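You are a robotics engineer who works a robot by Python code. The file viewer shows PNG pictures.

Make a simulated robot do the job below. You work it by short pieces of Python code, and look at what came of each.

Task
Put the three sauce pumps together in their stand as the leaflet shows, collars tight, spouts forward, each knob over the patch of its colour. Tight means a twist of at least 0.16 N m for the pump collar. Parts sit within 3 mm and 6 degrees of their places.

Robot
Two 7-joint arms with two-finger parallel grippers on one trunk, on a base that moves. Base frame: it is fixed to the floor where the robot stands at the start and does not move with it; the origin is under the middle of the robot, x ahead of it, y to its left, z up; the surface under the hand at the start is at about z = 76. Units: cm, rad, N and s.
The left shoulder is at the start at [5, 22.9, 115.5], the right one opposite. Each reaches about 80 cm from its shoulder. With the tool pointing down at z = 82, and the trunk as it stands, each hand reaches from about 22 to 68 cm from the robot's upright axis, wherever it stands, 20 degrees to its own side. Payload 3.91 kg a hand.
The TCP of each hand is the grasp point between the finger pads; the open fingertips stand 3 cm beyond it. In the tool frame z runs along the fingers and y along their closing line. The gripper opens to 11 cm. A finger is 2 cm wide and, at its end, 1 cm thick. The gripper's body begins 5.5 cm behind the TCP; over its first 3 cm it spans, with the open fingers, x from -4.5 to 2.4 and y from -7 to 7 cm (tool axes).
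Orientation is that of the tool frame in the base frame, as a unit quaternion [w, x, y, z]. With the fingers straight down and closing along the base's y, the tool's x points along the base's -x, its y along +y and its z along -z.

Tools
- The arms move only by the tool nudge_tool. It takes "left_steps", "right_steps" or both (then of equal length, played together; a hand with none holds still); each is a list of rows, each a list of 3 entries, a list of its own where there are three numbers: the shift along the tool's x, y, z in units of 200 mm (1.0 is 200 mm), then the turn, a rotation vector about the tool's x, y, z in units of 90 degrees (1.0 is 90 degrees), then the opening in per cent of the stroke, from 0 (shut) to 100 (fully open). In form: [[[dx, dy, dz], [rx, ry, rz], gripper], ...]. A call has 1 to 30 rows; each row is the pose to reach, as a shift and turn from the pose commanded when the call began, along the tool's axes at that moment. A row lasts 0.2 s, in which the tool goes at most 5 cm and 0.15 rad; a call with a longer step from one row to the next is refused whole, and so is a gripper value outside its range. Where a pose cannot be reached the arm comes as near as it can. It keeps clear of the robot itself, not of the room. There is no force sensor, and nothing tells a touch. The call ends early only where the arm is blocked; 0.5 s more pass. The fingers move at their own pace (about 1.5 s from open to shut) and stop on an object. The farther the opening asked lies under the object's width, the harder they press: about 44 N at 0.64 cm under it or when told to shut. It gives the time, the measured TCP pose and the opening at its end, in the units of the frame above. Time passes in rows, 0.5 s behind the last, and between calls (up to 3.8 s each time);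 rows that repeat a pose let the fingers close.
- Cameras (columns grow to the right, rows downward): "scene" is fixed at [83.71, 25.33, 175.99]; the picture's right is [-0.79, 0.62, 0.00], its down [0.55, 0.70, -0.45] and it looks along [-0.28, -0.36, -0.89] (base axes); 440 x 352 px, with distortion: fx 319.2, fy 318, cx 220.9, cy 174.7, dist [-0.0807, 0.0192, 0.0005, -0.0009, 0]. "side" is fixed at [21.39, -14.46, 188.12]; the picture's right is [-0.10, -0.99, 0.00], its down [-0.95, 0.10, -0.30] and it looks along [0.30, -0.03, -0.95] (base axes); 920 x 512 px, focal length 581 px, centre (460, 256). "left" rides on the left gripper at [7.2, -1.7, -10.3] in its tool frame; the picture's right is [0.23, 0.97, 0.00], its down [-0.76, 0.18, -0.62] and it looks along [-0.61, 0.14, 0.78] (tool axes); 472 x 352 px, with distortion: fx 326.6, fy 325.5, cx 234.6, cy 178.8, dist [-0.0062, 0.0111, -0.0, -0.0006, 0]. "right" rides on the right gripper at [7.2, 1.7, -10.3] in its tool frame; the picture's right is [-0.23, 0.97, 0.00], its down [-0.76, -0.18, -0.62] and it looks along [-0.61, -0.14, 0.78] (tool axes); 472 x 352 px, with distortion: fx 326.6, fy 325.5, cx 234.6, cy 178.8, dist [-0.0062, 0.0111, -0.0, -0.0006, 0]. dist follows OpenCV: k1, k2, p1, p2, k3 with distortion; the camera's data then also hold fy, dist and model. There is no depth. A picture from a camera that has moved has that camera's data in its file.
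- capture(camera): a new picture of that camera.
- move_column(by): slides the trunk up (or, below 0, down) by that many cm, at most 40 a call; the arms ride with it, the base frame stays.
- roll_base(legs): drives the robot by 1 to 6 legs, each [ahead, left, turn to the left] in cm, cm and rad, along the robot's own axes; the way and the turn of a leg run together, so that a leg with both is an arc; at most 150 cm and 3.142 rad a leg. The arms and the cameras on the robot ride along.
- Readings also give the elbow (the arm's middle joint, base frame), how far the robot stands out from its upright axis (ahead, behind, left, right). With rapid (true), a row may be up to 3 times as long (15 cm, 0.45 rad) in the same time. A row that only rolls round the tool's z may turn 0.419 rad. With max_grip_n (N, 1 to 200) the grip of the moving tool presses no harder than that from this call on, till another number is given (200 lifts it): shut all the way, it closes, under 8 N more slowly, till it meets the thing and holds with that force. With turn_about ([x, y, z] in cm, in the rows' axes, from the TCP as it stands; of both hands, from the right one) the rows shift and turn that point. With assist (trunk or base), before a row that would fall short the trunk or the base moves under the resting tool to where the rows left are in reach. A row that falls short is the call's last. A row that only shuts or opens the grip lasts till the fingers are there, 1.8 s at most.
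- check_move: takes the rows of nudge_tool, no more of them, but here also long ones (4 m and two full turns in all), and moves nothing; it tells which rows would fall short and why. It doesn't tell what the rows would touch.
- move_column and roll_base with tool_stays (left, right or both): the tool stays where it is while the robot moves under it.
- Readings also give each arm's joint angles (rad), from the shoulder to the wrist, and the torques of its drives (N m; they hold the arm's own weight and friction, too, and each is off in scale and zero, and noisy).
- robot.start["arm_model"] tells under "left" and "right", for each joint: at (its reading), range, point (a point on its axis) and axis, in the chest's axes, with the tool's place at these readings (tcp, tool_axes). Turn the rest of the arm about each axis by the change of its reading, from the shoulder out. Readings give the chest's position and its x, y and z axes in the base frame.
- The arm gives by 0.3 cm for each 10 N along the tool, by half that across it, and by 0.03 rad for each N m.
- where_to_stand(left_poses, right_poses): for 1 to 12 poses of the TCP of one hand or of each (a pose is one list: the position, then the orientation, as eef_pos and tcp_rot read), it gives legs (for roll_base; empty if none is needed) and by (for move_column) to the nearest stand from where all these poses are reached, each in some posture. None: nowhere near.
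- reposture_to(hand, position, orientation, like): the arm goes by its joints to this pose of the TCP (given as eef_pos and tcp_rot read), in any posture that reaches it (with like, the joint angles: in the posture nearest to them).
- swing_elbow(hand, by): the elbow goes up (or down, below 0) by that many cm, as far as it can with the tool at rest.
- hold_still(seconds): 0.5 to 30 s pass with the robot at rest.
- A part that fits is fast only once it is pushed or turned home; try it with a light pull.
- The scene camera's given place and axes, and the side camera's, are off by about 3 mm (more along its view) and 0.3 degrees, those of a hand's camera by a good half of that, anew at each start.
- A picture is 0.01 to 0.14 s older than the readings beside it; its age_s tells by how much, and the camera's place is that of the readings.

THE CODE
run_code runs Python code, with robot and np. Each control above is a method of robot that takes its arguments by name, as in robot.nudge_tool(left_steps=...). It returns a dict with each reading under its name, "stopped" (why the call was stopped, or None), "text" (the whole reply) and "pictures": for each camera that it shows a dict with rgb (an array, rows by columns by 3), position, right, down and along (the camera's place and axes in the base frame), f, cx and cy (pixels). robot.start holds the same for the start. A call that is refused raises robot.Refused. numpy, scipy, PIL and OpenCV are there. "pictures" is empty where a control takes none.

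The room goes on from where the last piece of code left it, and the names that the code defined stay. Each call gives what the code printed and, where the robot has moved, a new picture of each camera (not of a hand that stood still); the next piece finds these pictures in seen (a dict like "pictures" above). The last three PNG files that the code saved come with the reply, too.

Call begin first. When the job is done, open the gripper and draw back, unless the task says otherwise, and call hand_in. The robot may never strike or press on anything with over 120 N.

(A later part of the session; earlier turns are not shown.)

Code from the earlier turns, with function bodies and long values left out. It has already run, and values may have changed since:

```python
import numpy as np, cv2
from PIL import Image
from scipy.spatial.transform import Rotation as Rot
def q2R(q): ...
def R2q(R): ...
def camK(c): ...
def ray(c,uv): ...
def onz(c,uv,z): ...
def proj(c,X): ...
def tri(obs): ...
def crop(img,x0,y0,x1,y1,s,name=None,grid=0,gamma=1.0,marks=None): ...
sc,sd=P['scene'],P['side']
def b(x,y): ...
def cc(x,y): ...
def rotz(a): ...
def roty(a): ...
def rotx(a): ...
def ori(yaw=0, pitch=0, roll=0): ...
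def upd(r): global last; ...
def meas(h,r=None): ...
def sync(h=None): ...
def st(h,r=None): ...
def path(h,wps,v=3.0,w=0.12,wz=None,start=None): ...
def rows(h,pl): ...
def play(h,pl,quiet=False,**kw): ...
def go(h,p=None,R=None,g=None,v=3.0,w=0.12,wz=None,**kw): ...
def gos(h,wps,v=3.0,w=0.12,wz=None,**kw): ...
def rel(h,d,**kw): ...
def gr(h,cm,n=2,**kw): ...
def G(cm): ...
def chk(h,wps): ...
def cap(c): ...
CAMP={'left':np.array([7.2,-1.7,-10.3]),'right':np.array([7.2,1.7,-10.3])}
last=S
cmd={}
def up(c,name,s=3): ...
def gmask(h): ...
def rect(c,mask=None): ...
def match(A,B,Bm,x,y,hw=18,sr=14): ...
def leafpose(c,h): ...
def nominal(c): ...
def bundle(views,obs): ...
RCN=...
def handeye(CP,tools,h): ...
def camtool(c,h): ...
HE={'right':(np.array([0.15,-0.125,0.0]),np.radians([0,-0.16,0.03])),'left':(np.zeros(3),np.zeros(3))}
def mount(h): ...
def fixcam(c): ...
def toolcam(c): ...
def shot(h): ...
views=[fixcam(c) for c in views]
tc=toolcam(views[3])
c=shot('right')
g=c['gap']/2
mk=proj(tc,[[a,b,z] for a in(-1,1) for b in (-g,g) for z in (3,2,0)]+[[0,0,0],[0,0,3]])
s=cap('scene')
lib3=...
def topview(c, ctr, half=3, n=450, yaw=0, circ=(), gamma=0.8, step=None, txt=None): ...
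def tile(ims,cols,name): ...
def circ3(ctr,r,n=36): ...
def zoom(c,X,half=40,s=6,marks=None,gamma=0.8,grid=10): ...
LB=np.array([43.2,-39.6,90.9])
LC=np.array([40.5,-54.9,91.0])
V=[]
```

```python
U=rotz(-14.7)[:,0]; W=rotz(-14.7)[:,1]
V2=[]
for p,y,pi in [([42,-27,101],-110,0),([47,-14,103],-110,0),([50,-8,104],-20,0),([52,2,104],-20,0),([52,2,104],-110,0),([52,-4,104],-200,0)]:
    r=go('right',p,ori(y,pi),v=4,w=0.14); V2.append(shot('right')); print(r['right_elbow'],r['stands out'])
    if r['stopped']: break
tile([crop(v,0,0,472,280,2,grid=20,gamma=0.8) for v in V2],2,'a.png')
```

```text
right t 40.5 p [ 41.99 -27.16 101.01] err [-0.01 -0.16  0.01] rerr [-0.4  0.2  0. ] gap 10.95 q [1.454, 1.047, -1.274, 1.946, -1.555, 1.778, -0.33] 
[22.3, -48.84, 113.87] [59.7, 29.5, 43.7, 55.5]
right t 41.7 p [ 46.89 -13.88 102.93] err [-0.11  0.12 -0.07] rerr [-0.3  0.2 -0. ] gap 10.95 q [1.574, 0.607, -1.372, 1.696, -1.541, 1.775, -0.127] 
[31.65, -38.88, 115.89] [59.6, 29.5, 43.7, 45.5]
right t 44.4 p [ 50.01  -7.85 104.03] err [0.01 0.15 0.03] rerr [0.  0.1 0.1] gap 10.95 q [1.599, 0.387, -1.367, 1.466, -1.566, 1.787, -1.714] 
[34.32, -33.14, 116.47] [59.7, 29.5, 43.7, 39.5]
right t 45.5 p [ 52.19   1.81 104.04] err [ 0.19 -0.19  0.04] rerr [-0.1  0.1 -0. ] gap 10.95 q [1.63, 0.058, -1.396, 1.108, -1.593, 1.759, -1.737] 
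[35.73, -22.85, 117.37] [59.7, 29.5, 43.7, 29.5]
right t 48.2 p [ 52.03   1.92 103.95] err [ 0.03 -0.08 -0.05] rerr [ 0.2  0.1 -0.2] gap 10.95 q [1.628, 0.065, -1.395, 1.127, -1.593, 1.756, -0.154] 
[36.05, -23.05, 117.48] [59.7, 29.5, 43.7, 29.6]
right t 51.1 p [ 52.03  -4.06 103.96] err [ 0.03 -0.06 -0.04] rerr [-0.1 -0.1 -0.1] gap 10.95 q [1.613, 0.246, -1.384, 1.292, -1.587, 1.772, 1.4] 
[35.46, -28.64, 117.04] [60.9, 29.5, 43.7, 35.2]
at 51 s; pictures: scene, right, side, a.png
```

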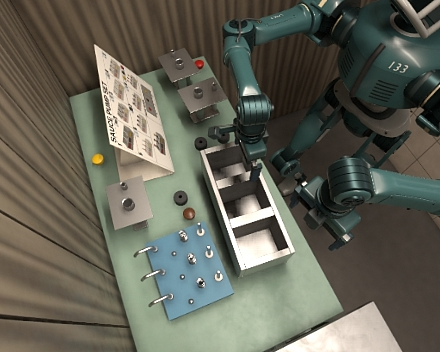

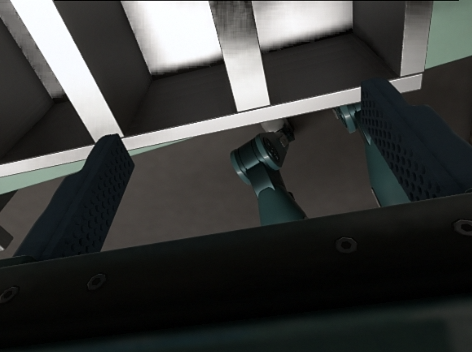

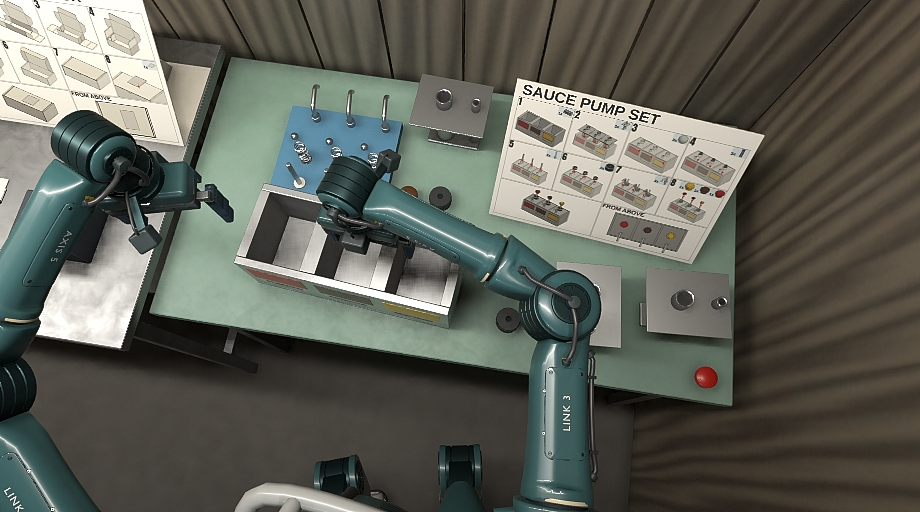

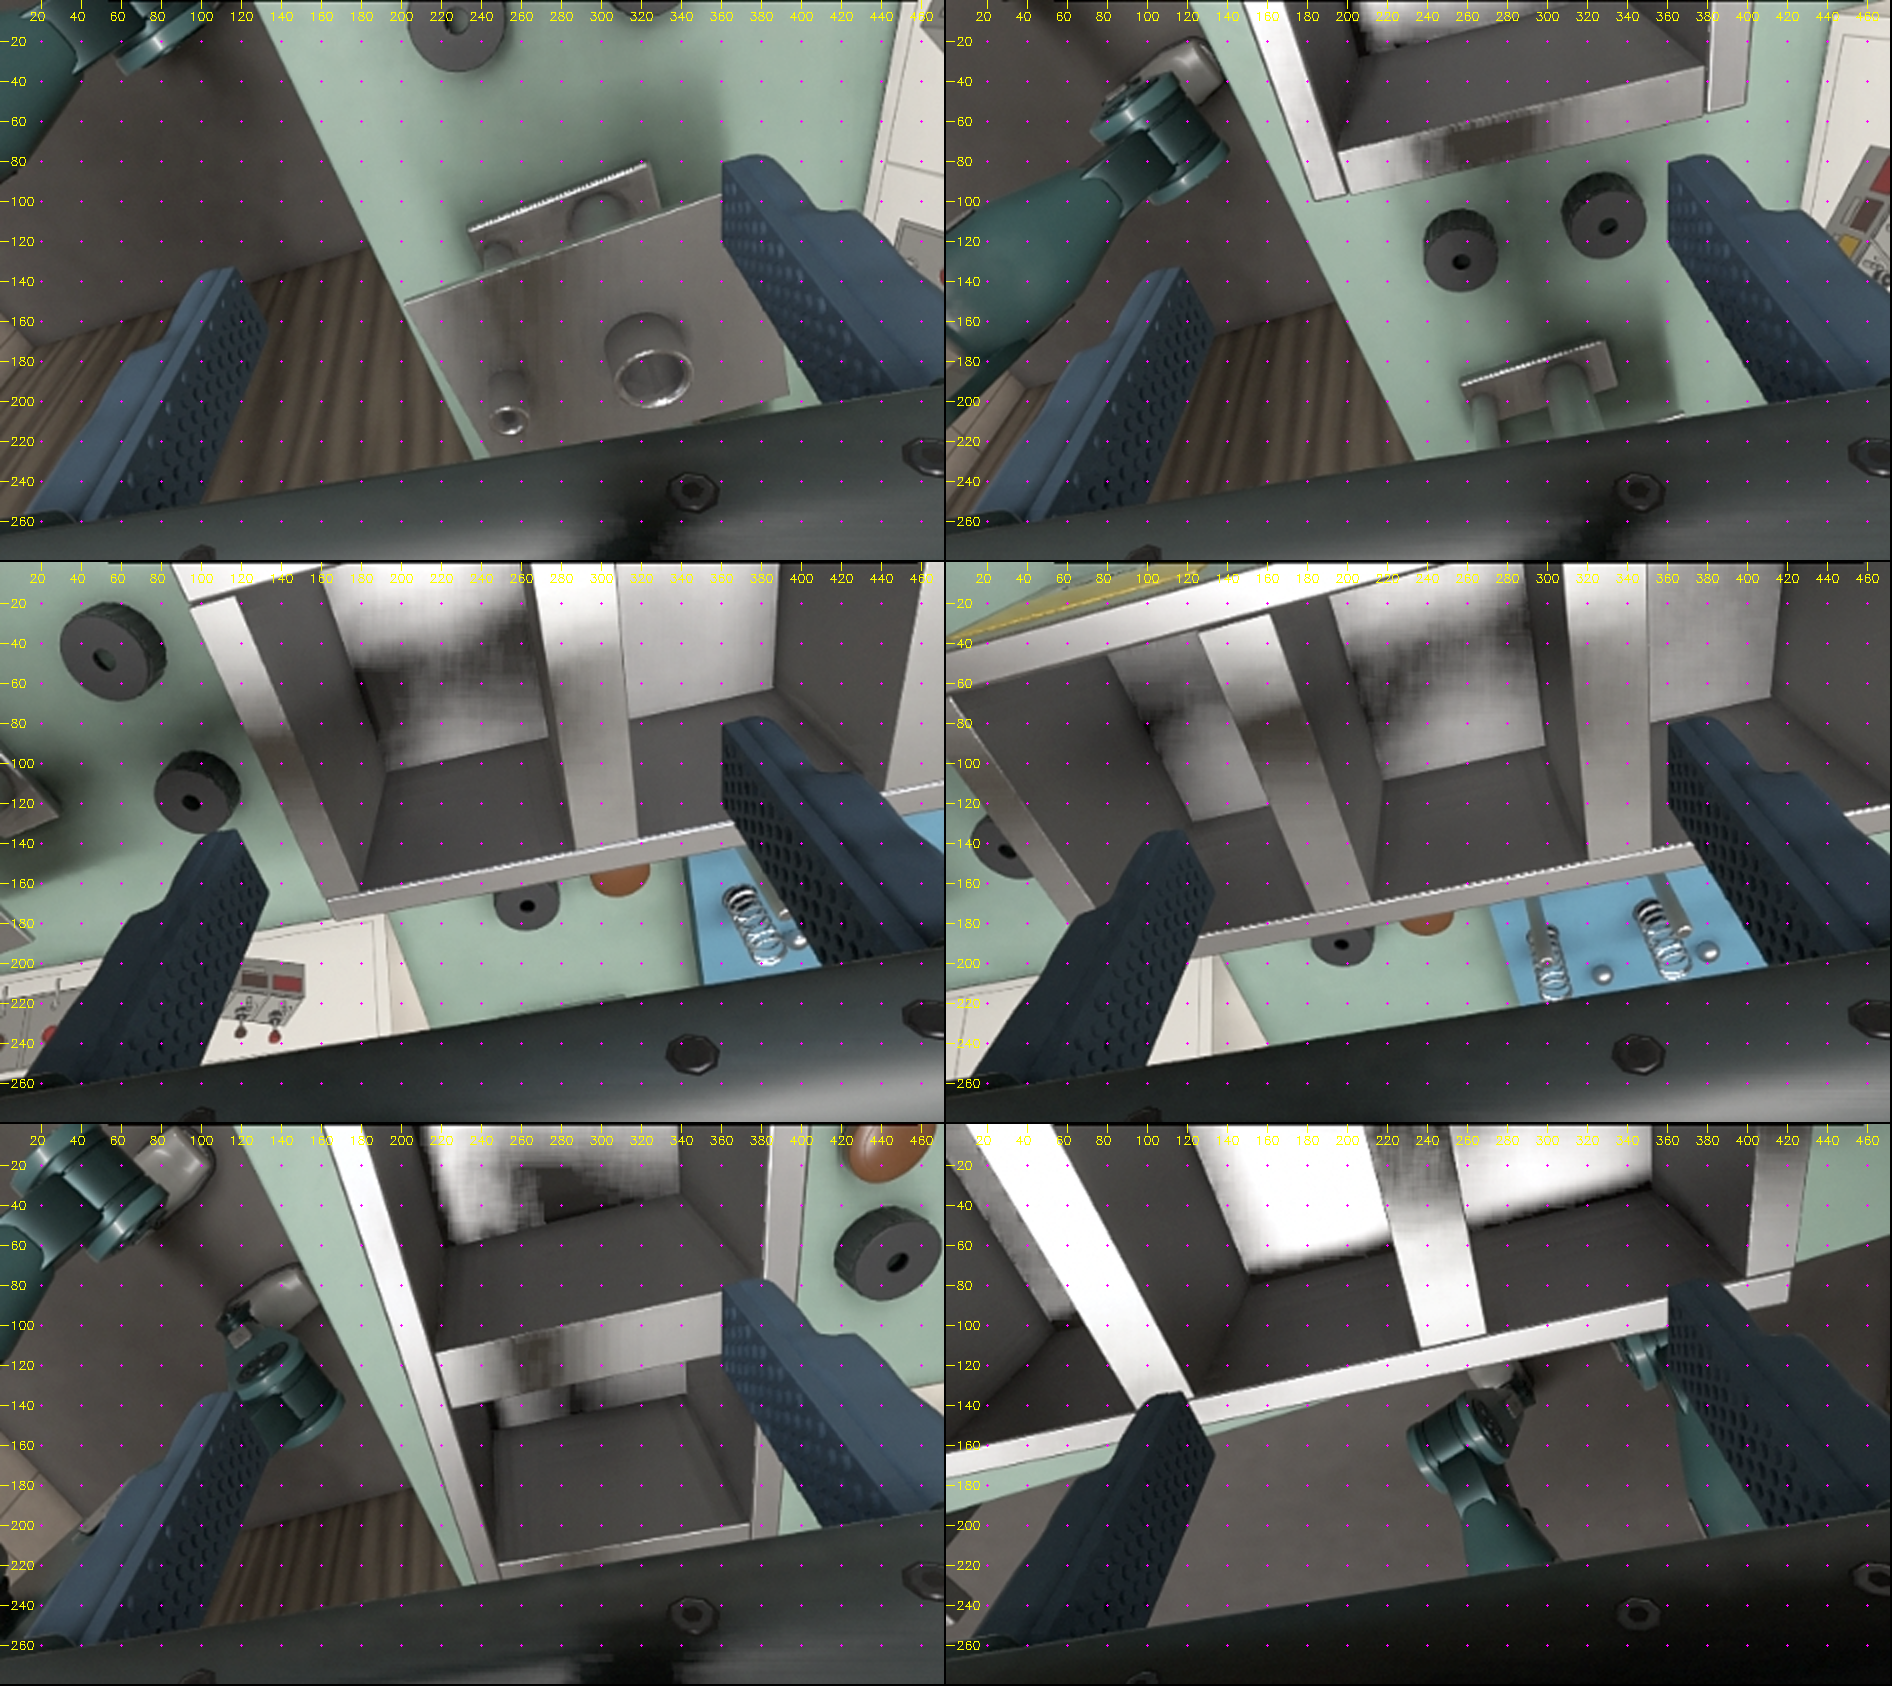

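```python
a,b_,c_,d_,e_,f_=V2
print('FR outer',*tri([(b_,(184.5,100)),(f_,(420.5,88))]))
print('BR outer',*tri([(b_,(399,51.5)),(c_,(168,178.5))]))
print('well3 FR',*tri([(b_,(196,75.5)),(f_,(399.5,75.5)),(c_,(119,17))]))
print('well3 BR',*tri([(b_,(378.5,32.5)),(c_,(180,164))]))
print('well3 FL',*tri([(e_,(225,141.5)),(f_,(269.5,104)),(d_,(125.5,35))]))
print('well2 FR',*tri([(e_,(217,114)),(f_,(237,111.5)),(d_,(161,26))]))
print('well3 BL',*tri([(c_,(287,144)),(d_,(185,175))]))
print('well2 BR',*tri([(c_,(317.5,138)),(d_,(212,169.5))]))
print('floor3 BR',*tri([(c_,(192.5,103.5)),(d_,(123,128.5)),(e_,(341.5,134.5))]))
print('foot B',*tri([(a,(233,113)),(b_,(256.5,190.5))]),*tri([(a,(322,79.5)),(b_,(328.5,169.5))]))
print('B small',*tri([(a,(253.5,209)),(V[1],(126,79.5))]))
print('collar1',*tri([(b_,(256.5,130)),(c_,(51.5,48))]),'collar2',*tri([(b_,(330,112.5)),(c_,(95,120))]),'collar3',*tri([(c_,(263,171.5)),(e_,(447.5,68.5))]))
tile([topview(v,[52,-9,89.3],half=15,n=600,yaw=-20,step=2) for v in V2[1:]]+[topview(sd,[52,-9,89.3],half=15,n=600,yaw=-20,step=2)],3,'a.png')
```

```text
FR outer [ 41.413 -14.619  89.513] [0.03 0.03]
BR outer [ 56.351 -19.767  90.037] [0.02 0.02]
well3 FR [ 43.614 -13.388  90.005] [0.11 0.05 0.07]
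well3 BR [ 55.516 -17.622  90.27 ] [0.05 0.05]
well3 FL [46.941 -3.971 89.937] [0.05 0.08 0.07]
well2 FR [47.868 -1.434 89.964] [0.05 0.06 0.1 ]
well3 BL [59.175 -8.485 89.821] [0.02 0.02]
well2 BR [60.064 -5.96  89.813] [0.03 0.03]
floor3 BR [ 55.564 -17.772  77.349] [0.07 0.04 0.06]
foot B [ 36.035 -35.874  76.605] [0.02 0.02] [ 46.522 -37.646  77.031] [0.12 0.12]
B small [ 36.47  -38.434  90.764] [0.01 0.01]
collar1 [ 42.009 -25.662  79.09 ] [0.02 0.02] collar2 [ 50.309 -28.243  79.227] [0.03 0.03] collar3 [ 68.561 -15.439  78.472] [0.07 0.07]
at 51 s; pictures: a.png
```

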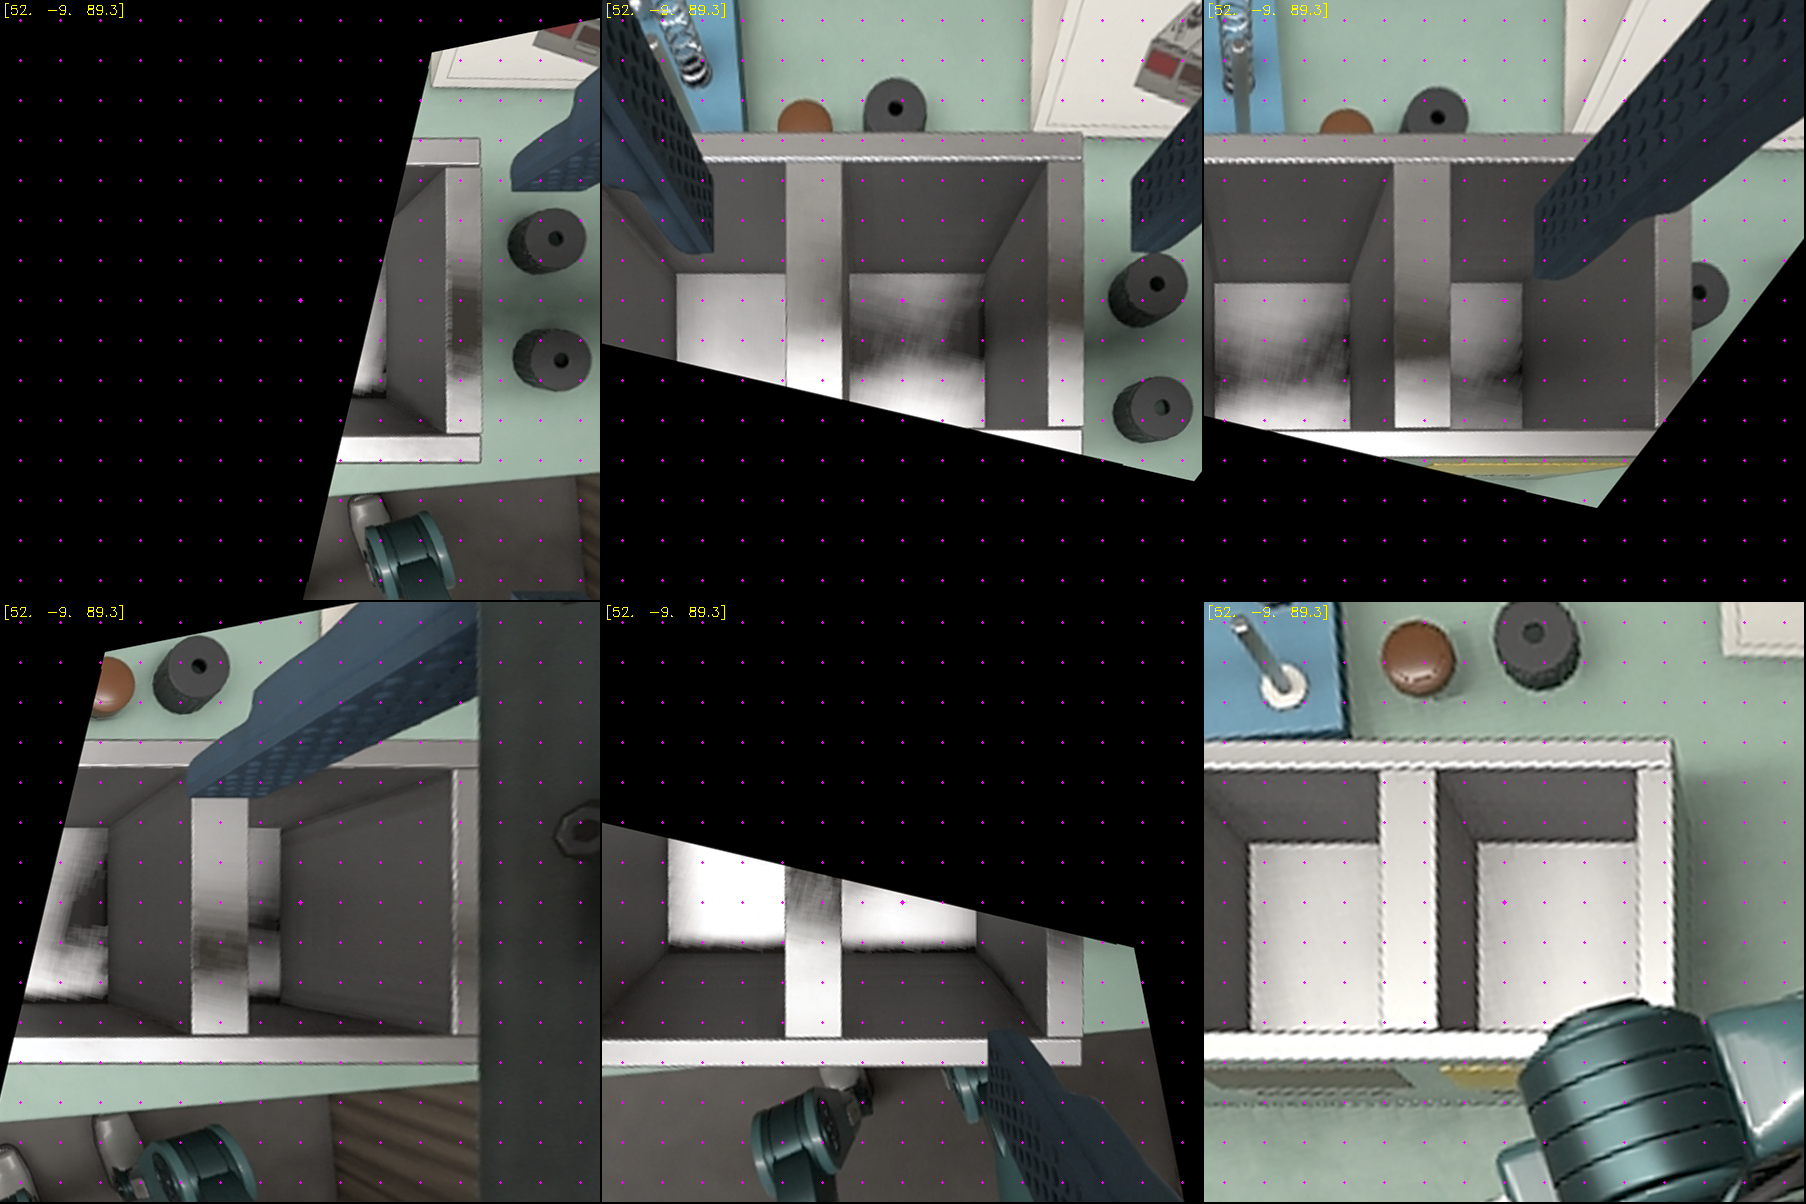

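```python
print('knee',*tri([(b_,(110,65)),(e_,(145,138)),(f_,(258,158))]))
print('foot',onz(b_,(135,30),3),onz(e_,(150,75),3),onz(e_,(100,15),3))
q=R2q(ori(-110))
r=robot.where_to_stand(right_poses=[[85,-5,84]+q,[83,6.5,82]+q,[85,13.7,82]+q,[52,-10,100]+q,[60,13,100]+q]); print(r['text'])
r=robot.where_to_stand(right_poses=[[84,-18,92]+q,[84,-18,108]+q,[52,-10,100]+q]); print(r['text'])
r=robot.where_to_stand(right_poses=[[83.9,-45.7,79]+q]); print(r['text'])
s=cap('scene'); crop(s,240,0,440,260,4,'a.png',gamma=0.6,grid=20)
crop(cap('side'),150,280,800,512,2,'b.png',gamma=0.5,grid=40)
```

```text
knee [41.677 -3.241 91.123] [6.35 3.61 3.14]
foot [  8.849 -13.937   3.   ] [  7.835 -10.844   3.   ] [ 7.925 11.968  3.   ]
legs: [[22.5, 22.5, 0.0], [0.0, 0.0, 0.524]]
by: -10.0
legs: [[22.5, 15.0, 0.0], [0.0, 0.0, 1.047]]
by: -10.0
legs: [[15.0, -22.5, 0.0], [0.0, 0.0, 1.047]]
by: -30.0
at 51 s; pictures: scene, side, a.png, b.png
```

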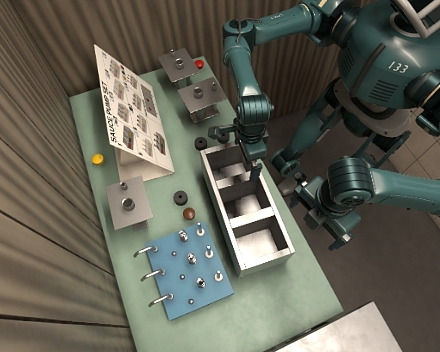

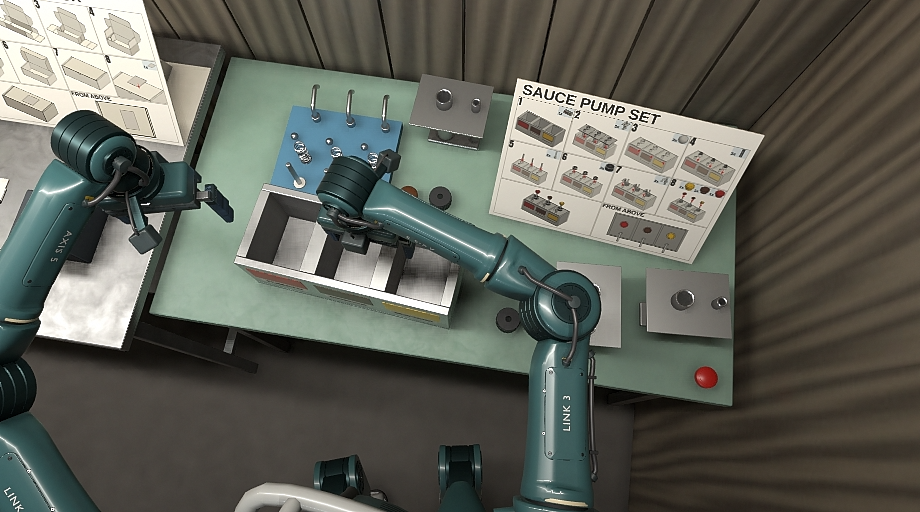

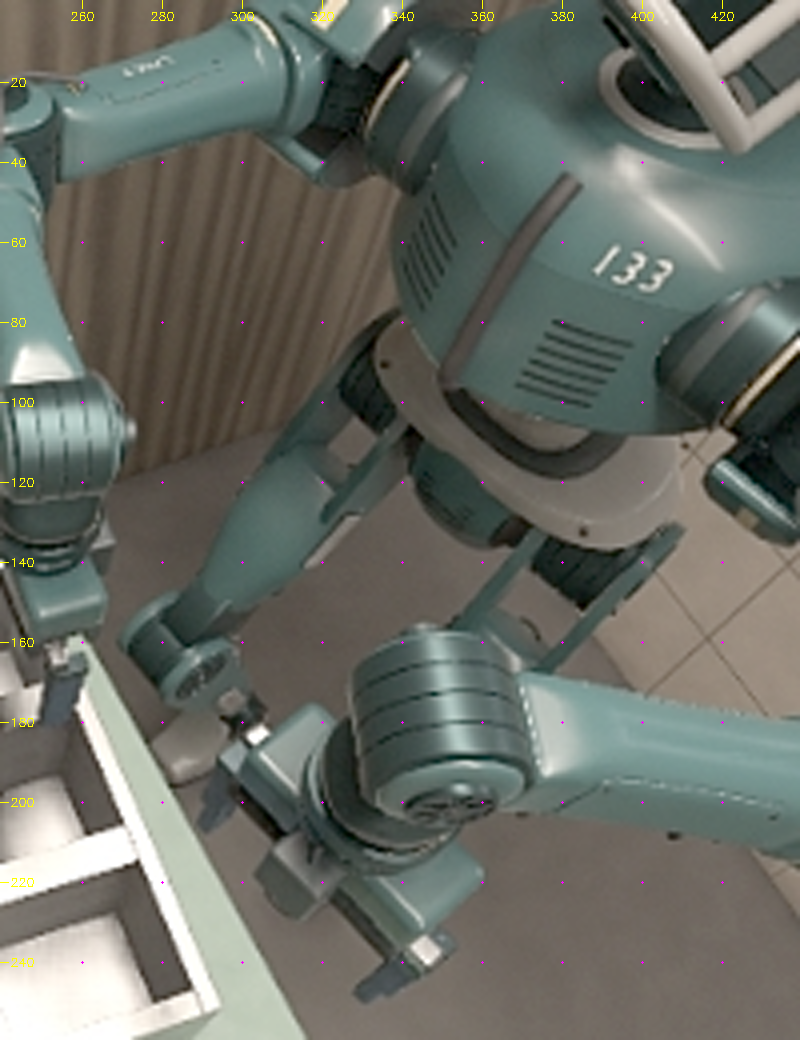

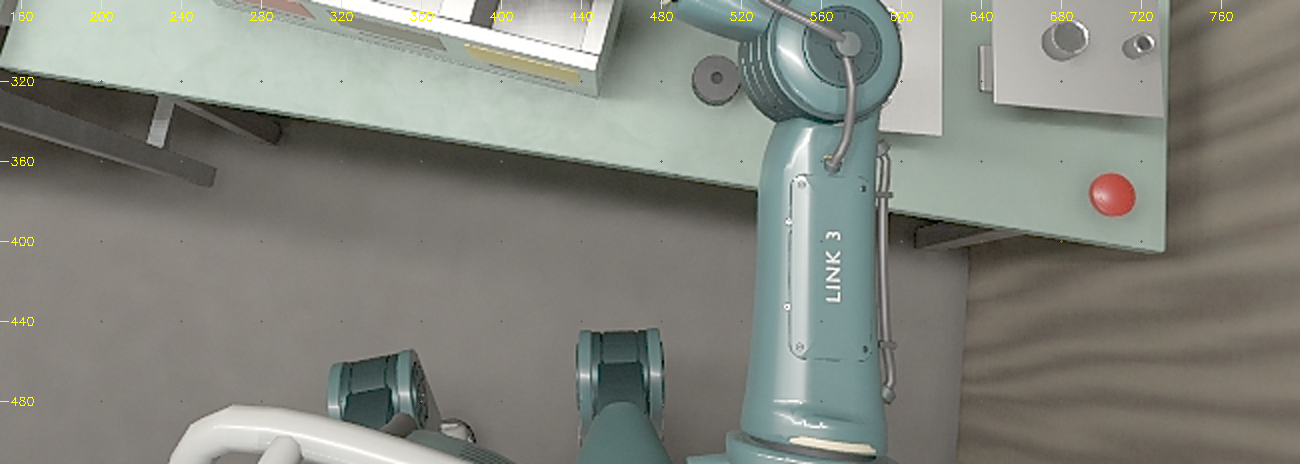

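```python
r=go('right',[42,-14,106],ori(-110),v=4,w=0.14)
r=upd(robot.roll_base(legs=[[12,10,0]])); print(r['text'])
def resync(h):
    p,R=meas(h); cmd[h]=(p,R)
resync('left'); resync('right')
LC=np.array([39.96,-55.37,90.65]); 
r=go('right',LC+[0,1,9],ori(-101),v=4); print(r['right_elbow'],np.dot(W,r['right_elbow'])+60.65)
v1=shot('right')
tile([topview(v,LC,half=2.5,n=450,yaw=-101,circ=(1.3,1.6)) for v in (V[2],V[3],v1)],3,'a.png')
```

```text
right t 54.0 p [ 41.92 -13.96 106.06] err [-0.08  0.04  0.06] rerr [ 0. -0.  0.] gap 10.95 q [1.662, 0.681, -1.377, 1.885, -1.422, 1.785, 0.007] 
time: 55.8
left_eef_pos: [66.98, 31.13, 113.59]
left_tcp_rot: [0.0, 0.0, 1.0, 0.0]
left_finger_gap: 11.0
left_joint angles: [1.861, 0.546, -1.497, 1.19, -1.417, 1.868, -2.464]
left_joint torques: [9.74, -2.24, 5.09, -0.99, -0.09, 0.26, 0.12]
left_elbow: [43.15, 47.21, 123.29]
right_eef_pos: [53.83, -3.86, 106.06]
right_tcp_rot: [-0.001, 0.82, 0.573, 0.001]
right_finger_gap: 10.95
right_joint angles: [1.662, 0.681, -1.377, 1.887, -1.422, 1.785, 0.009]
right_joint torques: [12.04, 0.11, 8.09, -0.91, 0.15, -0.16, -0.01]
right_elbow: [41.98, -30.53, 118.11]
trunk travel left (down, up): [-37.6, 12.7]
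robot x, y, heading: [12.12, 9.99, 0.004]
stands out: [59.7, 29.5, 43.7, 47.2]
chest position: [12.03, 10.03, 115.61]
chest axes: [[1.0, 0.0001, -0.0002], [-0.0001, 1.0, -0.0002], [0.0002, 0.0002, 1.0]]
right t 59.1 p [ 40.1  -54.28 100.  ] err [0.14 0.09 0.35] rerr [-0.2 -0.1  0.1] gap 10.95 q [1.431, 1.796, -1.349, 1.492, -1.546, 1.656, -1.681] 
[11.82, -43.7, 116.18] 21.379818108686585
at 59 s; pictures: scene, right, left, side, a.png
```

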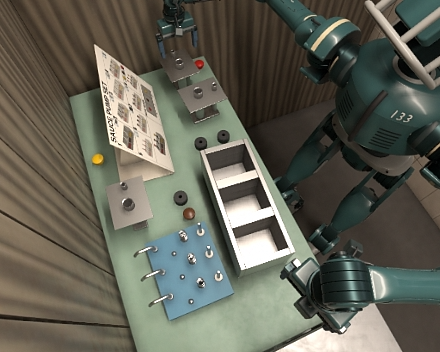

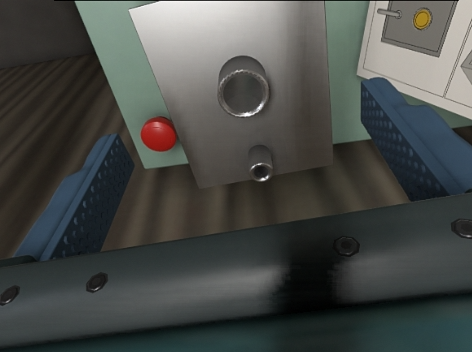

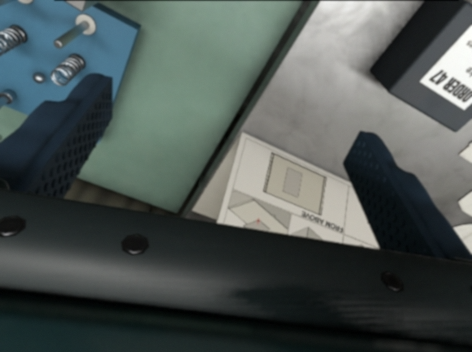

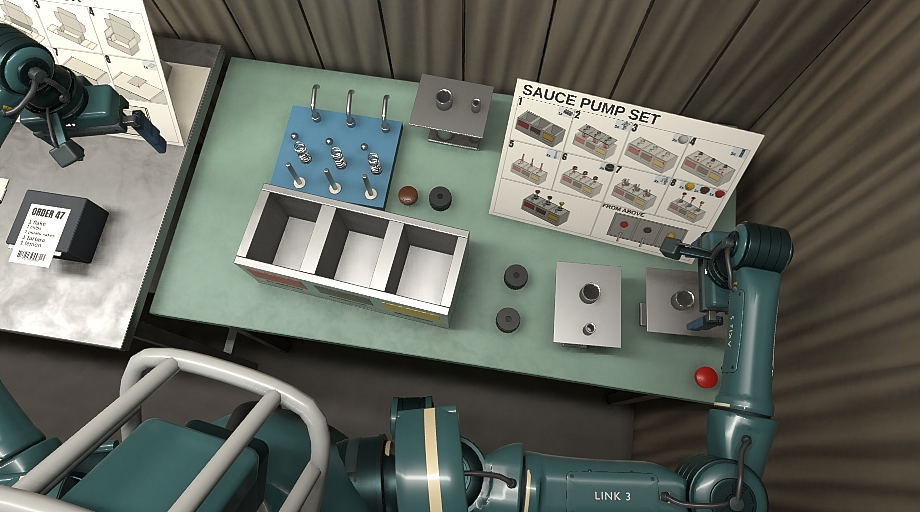

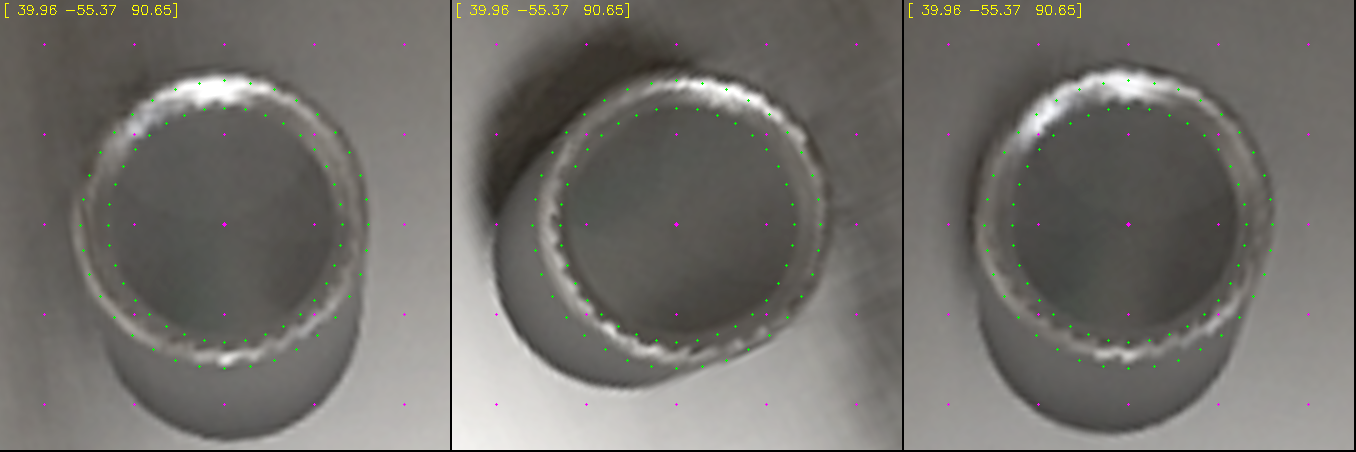

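```python
lib4=r'''
def err(h,p,R,c=None):
    if c is None: pm,Rm=meas(h)
    else: pm,Rm=c['P'],c['R']
    return np.array(p)-pm, Rot.from_matrix(R@Rm.T).as_rotvec()
def settle(h,p,R,tol=0.07,rtol=0.25,n=3,quiet=False):
    # closed loop on the readings; returns the last picture
    p=np.array(p,float)
    for i in range(n+1):
        c=shot(h); e,re=err(h,p,R,c)
        if (np.abs(e).max()<tol and np.degrees(np.abs(re).max())<rtol) or i==n: break
        cmd[h]=(c['P'],c['R'])
        go(h,p,R,quiet=True)
    cmd[h]=(p,R) if np.abs(e).max()<0.3 else cmd[h]
    if not quiet: print('settle',i,'err',-e,np.degrees(-re).round(2))
    return c
def tq(h): return last[h+'_joint torques']
'''
open('lib4.py','w').write(lib4); exec(lib4)
LC=np.array([39.96,-55.38,90.85]); R=ori(-100.6)
go('right',LC+[0,0,4.5],R,g=G(5.5))
c0=settle('right',LC+[0,0,4.5],R)
go('right',LC+[0,0,0.85],R,v=1.5)
c1=settle('right',LC+[0,0,0.85],R)
print(tq('right'))
tile([topview(v,LC,half=3.5,n=450,yaw=-101,circ=(1.3,1.6)) for v in (c0,c1)],3,'a.png')
```

```text
right t 60.1 p [ 40.05 -55.39  95.11] err [ 0.09 -0.01 -0.24] rerr [-0.1  0.1 -0.1] gap 5.5 q [1.368, 1.785, -1.452, 1.447, -1.518, 1.496, -1.723] 
settle 3 err [-0.168 -0.019 -0.139] [-0.05  0.01 -0.09]
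right t 62.7 p [ 39.63 -55.44  91.57] err [-0.33 -0.06 -0.13] rerr [ 0.   0.  -0.1] gap 5.5 q [1.318, 1.78, -1.529, 1.44, -1.492, 1.374, -1.731] 
settle 3 err [-0.189 -0.138  0.069] [ 0.24 -0.35  0.  ]
[3.3, 2.97, 8.1, -0.2, 0.11, 0.01, 0.03]
at 64 s; pictures: scene, right, side, a.png
```

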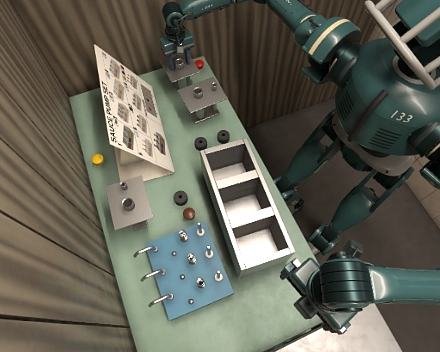

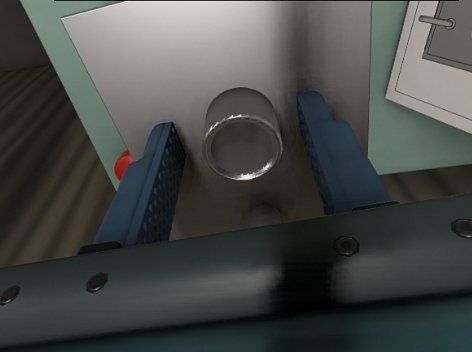

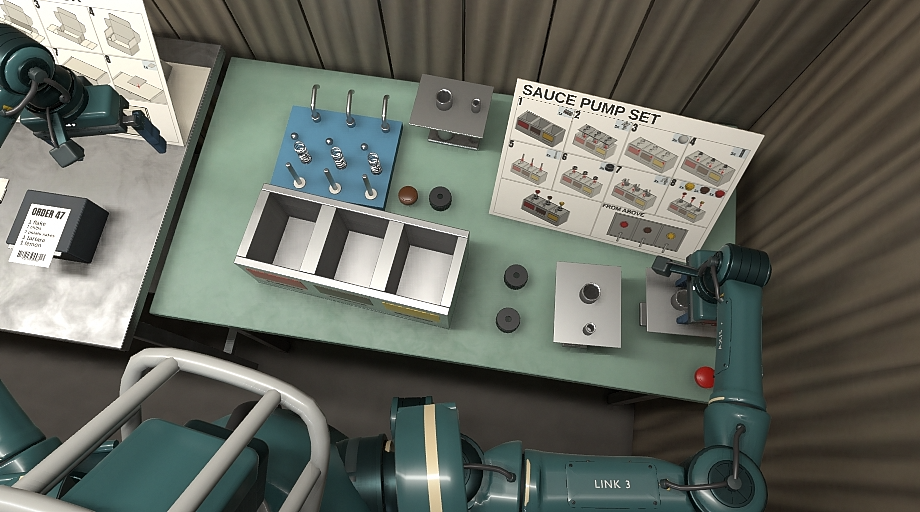

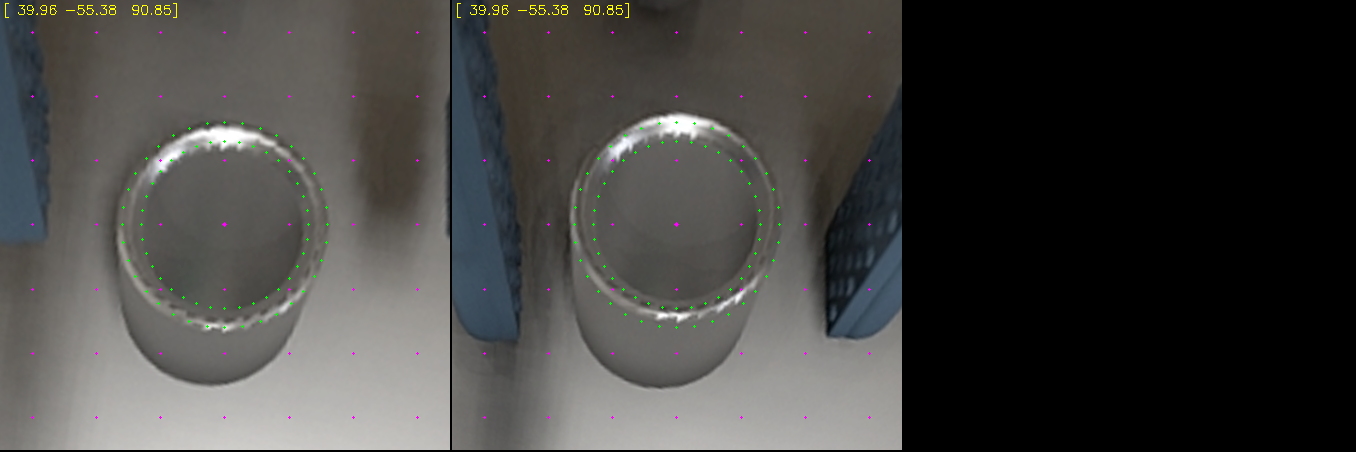

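```python
rel('right',[0,0,1.5],quiet=True)
def subshift(A,B,box,sr=15):
    x0,y0,x1,y1=box
    a=cv2.cvtColor(A['rgb'],cv2.COLOR_RGB2GRAY); b=cv2.cvtColor(B['rgb'],cv2.COLOR_RGB2GRAY)
    r=cv2.matchTemplate(b[y0-sr:y1+sr,x0-sr:x1+sr],a[y0:y1,x0:x1],cv2.TM_CCOEFF_NORMED); j,i=np.unravel_index(r.argmax(),r.shape)
    f=lambda a,b,c:0.5*(a-c)/(a-2*b+c)
    i=min(max(i,1),2*sr-1); j=min(max(j,1),2*sr-1)
    return np.array([i-sr+f(r[j,i-1],r[j,i],r[j,i+1]),j-sr+f(r[j-1,i],r[j,i],r[j+1,i])])
c0=shot('right'); p0=cmd['right'][0].copy(); u0=proj(c0,LC); box=(int(u0[0]-38),int(u0[1]-35),int(u0[0]+38),int(u0[1]+35))
X0=onz(c0,u0,LC[2])
for d in [(0,0),(0,0),(.1,0),(.2,0),(.3,0),(.2,0),(.1,0),(0,0),(0,.1),(0,.2),(0,.3),(0,.2),(0,.1),(0,0)]:
    go('right',p0+[d[0],d[1],0],quiet=True); c=shot('right')
    s=subshift(c0,c,box); dv=X0-onz(c0,u0+s,LC[2])
    print(d,'vis',dv[:2].round(2),'tp',(c['tp']-p0).round(2),'cam',(camtool({**c,**c['raw']},'right')[0]-p0).round(2),'rot',np.degrees(err('right',p0,cmd['right'][1],c)[1]).round(2))
```

```text
(0, 0) vis [0.01 0.01] tp [-0.32 -0.33 -0.03] cam [-0.23 -0.06 -0.04] rot [-0.27  0.34 -0.01]
(0, 0) vis [0.05 0.02] tp [-0.37 -0.19 -0.07] cam [-0.23 -0.06 -0.06] rot [-0.27  0.33 -0.01]
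(0.1, 0) vis [0.22 0.01] tp [-0.04 -0.17  0.04] cam [-0.14 -0.06  0.08] rot [-0.27  0.31 -0.03]
(0.2, 0) vis [0.4  0.02] tp [ 0.21 -0.17  0.03] cam [ 0.14 -0.14  0.02] rot [-0.22  0.41 -0.04]
(0.3, 0) vis [0.45 0.13] tp [ 0.09 -0.06 -0.06] cam [0.09 0.1  0.03] rot [-0.29  0.39 -0.04]
(0.2, 0) vis [0.4  0.04] tp [ 0.23 -0.19  0.03] cam [ 0.09 -0.15  0.  ] rot [-0.26  0.36 -0.02]
(0.1, 0) vis [0.33 0.13] tp [ 0.06 -0.15  0.  ] cam [ 0.04 -0.01  0.04] rot [-0.26  0.37 -0.  ]
(0, 0) vis [0.23 0.19] tp [-0.12 -0.05 -0.17] cam [-0.07  0.07 -0.08] rot [-0.25  0.36 -0.02]
(0, 0.1) vis [0.17 0.25] tp [-0.07  0.1   0.12] cam [-0.06  0.21  0.14] rot [-0.34  0.39  0.05]
(0, 0.2) vis [0.16 0.39] tp [-0.22  0.27 -0.02] cam [-0.16  0.31 -0.11] rot [-0.25  0.32 -0.07]
(0, 0.3) vis [0.16 0.39] tp [-0.23  0.26 -0.02] cam [-0.17  0.3  -0.11] rot [-0.25  0.32 -0.07]
(0, 0.2) vis [0.09 0.28] tp [-0.15  0.21  0.04] cam [-0.23  0.19  0.09] rot [-0.32  0.36 -0.02]
(0, 0.1) vis [-0.01  0.15] tp [-0.29 -0.05  0.12] cam [-0.26  0.25  0.19] rot [-0.3   0.29 -0.04]
(0, 0) vis [0.09 0.14] tp [-0.14 -0.18 -0.1 ] cam [-0.27  0.06 -0.03] rot [-0.35  0.37  0.  ]
at 72 s; pictures: scene, right, side
```

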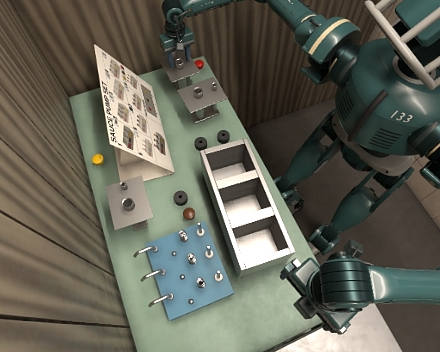

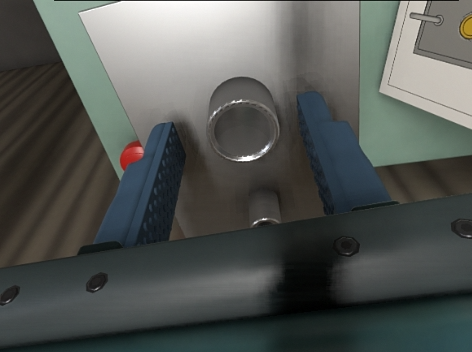

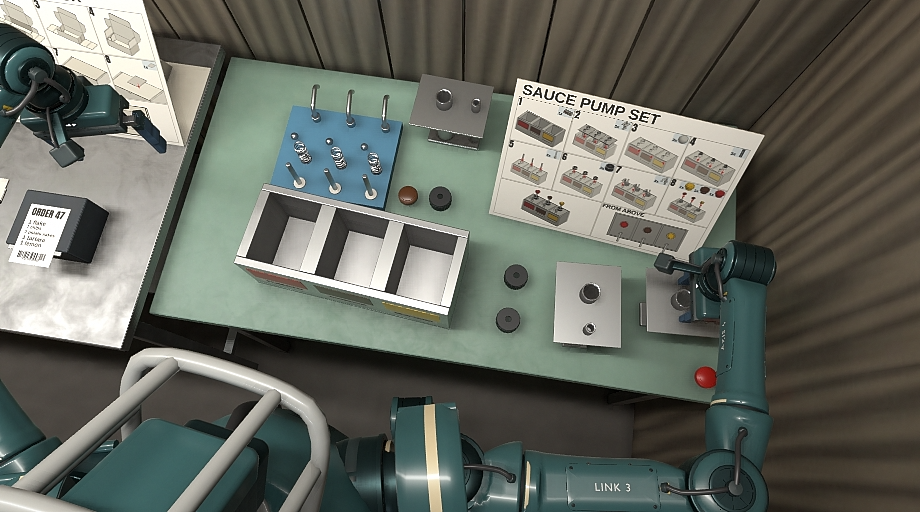

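```python
lib4+=r'''
def settle(h,p,R,tol=0.09,rtol=0.3,n=3,quiet=False,gain=0.7):
    p=np.array(p,float)
    if np.linalg.norm(cmd[h][0]-p)>1e-6 or np.abs(cmd[h][1]-R).max()>1e-6: go(h,p,R,quiet=True)
    for i in range(n+1):
        c=shot(h); e,re=err(h,p,R,c)
        if (np.abs(e).max()<tol and np.degrees(np.abs(re).max())<rtol) or i==n: break
        if np.abs(e).max()>1.0: print('LARGE ERROR',e); break
        cmd[h]=(p-gain*e,Rot.from_rotvec(-0.5*re).as_matrix()@R)
        go(h,p,R,quiet=True)
    if not quiet: print('settle',i,'err',(-e).round(2),np.degrees(-re).round(2))
    return c
'''
open('lib4.py','w').write(lib4); exec(lib4)
R=ori(-100.6)
settle('right',LC+[0,0,2.3],R)
go('right',LC+[0,0,0.85],R,v=1.5)
c1=settle('right',LC+[0,0,0.85],R,n=1)
gr('right',0,n=2)
print(tq('right'))
c2=shot('right')
rel('right',[0,0,2],v=0.7); print(tq('right'))
c3=shot('right')
tile([crop(v,0,0,472,280,1.5,grid=20,gamma=0.8) for v in (c1,c2,c3)],2,'a.png')
```

```text
settle 3 err [ 0.09 -0.04  0.04] [-0.03 -0.02 -0.02]
right t 74.0 p [ 40.   -55.59  91.71] err [ 0.04 -0.21  0.01] rerr [ 0.   0.  -0.1] gap 5.5 q [1.297, 1.768, -1.504, 1.429, -1.489, 1.377, -1.731] 
settle 1 err [0.11 0.04 0.08] [-0.03 -0.04 -0.04]
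right t 75.5 p [ 40.06 -55.38  91.82] err [0.1  0.   0.12] rerr [-0.   0.  -0.1] gap 3.2 q [1.295, 1.772, -1.504, 1.436, -1.489, 1.375, -1.728] 
[3.21, 3.96, 8.64, -0.52, 0.17, -0.21, 0.01]
right t 76.5 p [ 39.91 -55.43  93.69] err [-0.05 -0.05 -0.01] rerr [ 0.2  0.1 -0.1] gap 3.2 q [1.347, 1.78, -1.477, 1.436, -1.504, 1.457, -1.731] 
[4.45, 3.89, 10.44, -0.07, 0.14, -0.17, 0.0]
at 77 s; pictures: scene, right, side, a.png
```

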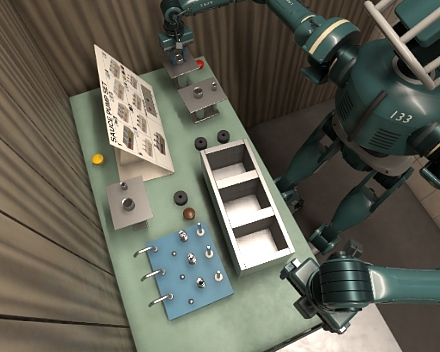

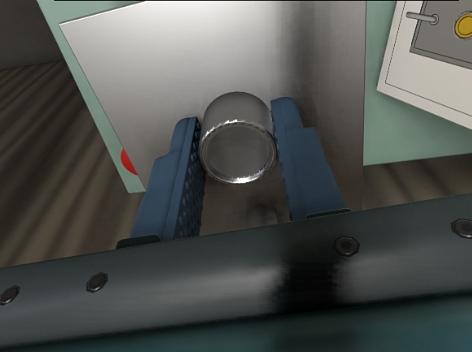

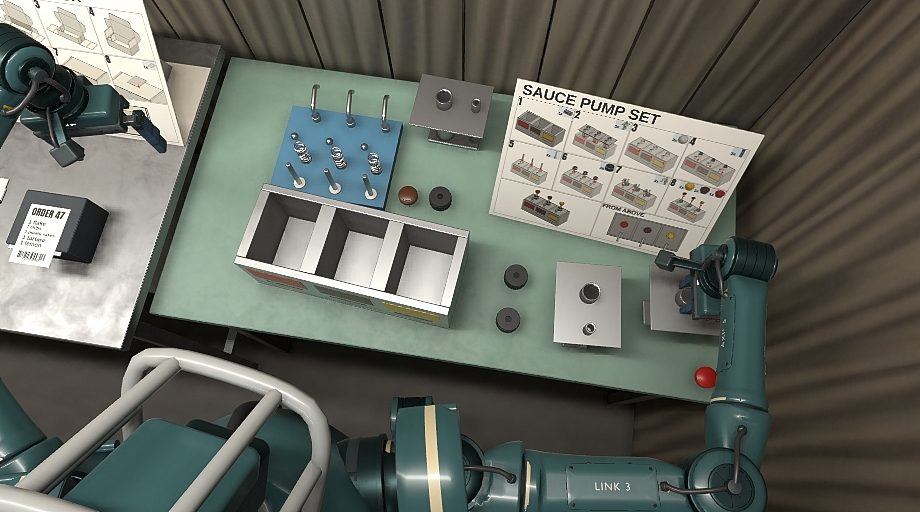

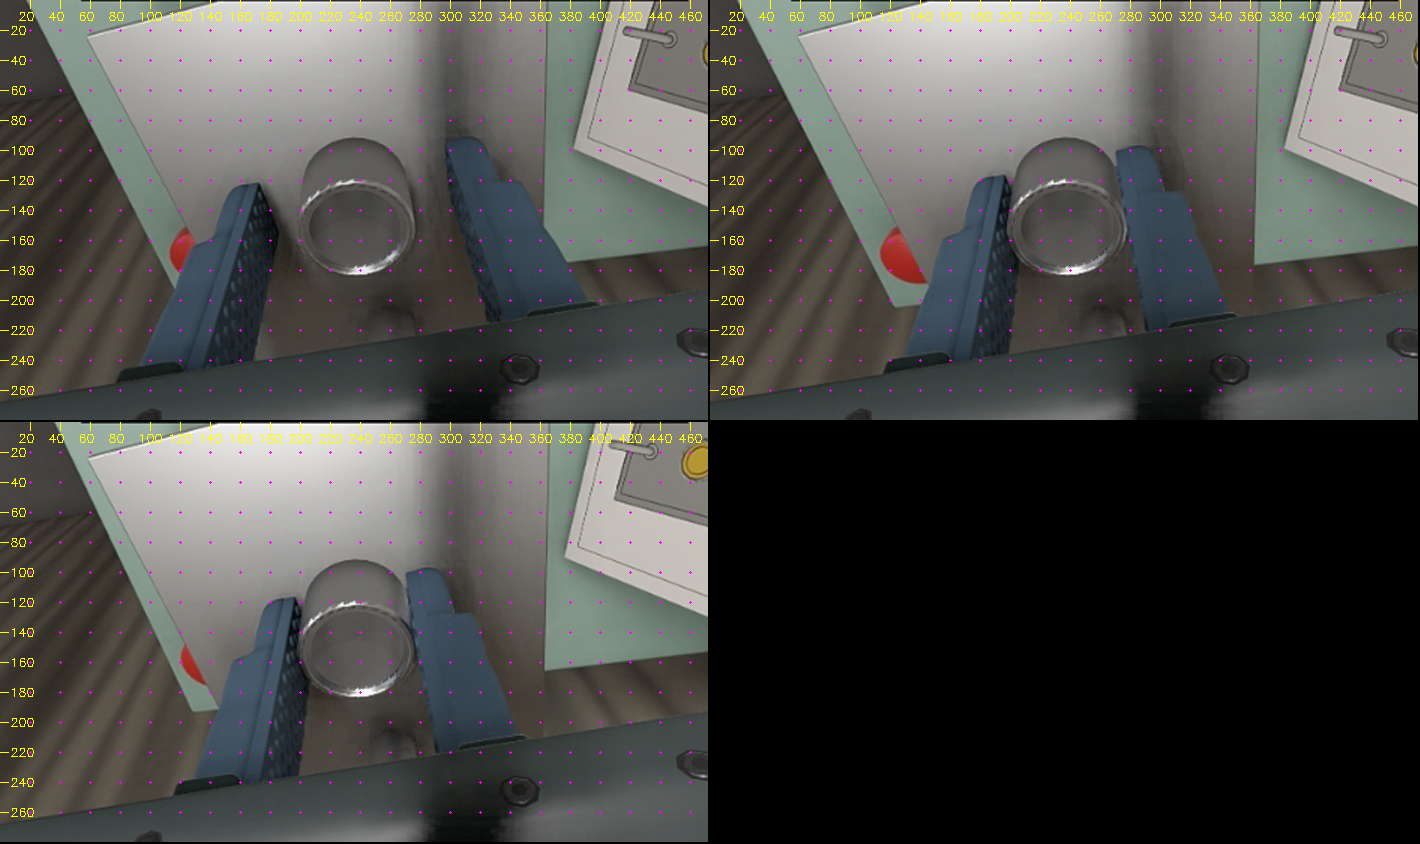

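```python
r=go('right',[40,-55,110],None,v=2.5); print(r['right_elbow'],np.dot(W,r['right_elbow'])+60.65)
r=gos('right',[([43,-40,110],None),([50,-14,110],ori(-200))],v=3); print(r['right_elbow'],r['chest position'])
def campose(h,cam,yaw,pitch,roll=0):
    R=ori(yaw,pitch,roll); return np.array(cam,float)-R@mount(h)[0],R
pl,Rl=campose('left',[58,17,101],-115,65); print(pl)
chk('left',[([62,22,113],ori(-30,10)),([58,14,110],ori(-70,40)),(pl,Rl)])
```

```text
right t 78.5 p [ 40.27 -55.26 110.06] err [ 0.27 -0.26  0.06] rerr [ 0.2 -0.  -0.1] gap 3.2 q [1.445, 1.679, -0.984, 1.337, -1.665, 2.025, -1.744] 
[15.5, -44.01, 116.1] 22.013794341398153
right t 83.2 p [ 50.   -14.06 110.05] err [ 0.   -0.06  0.05] rerr [0.1 0.1 0.2] gap 3.2 q [1.782, 1.005, -1.342, 2.016, -1.279, 1.881, 1.417] 
[34.79, -38.02, 119.45] [11.96, 10.11, 115.03]
[ 54.31    5.063 103.172]
left hand would fall short: row 2, 3 (row 2: joint 7 at its end (1 is at the shoulder); short by 1.8 cm and 0.157 rad; another posture of the arm reaches the last pose; with assist the robot looks for a place from which the rows are in reach)
at 83 s; pictures: scene, right, side
```

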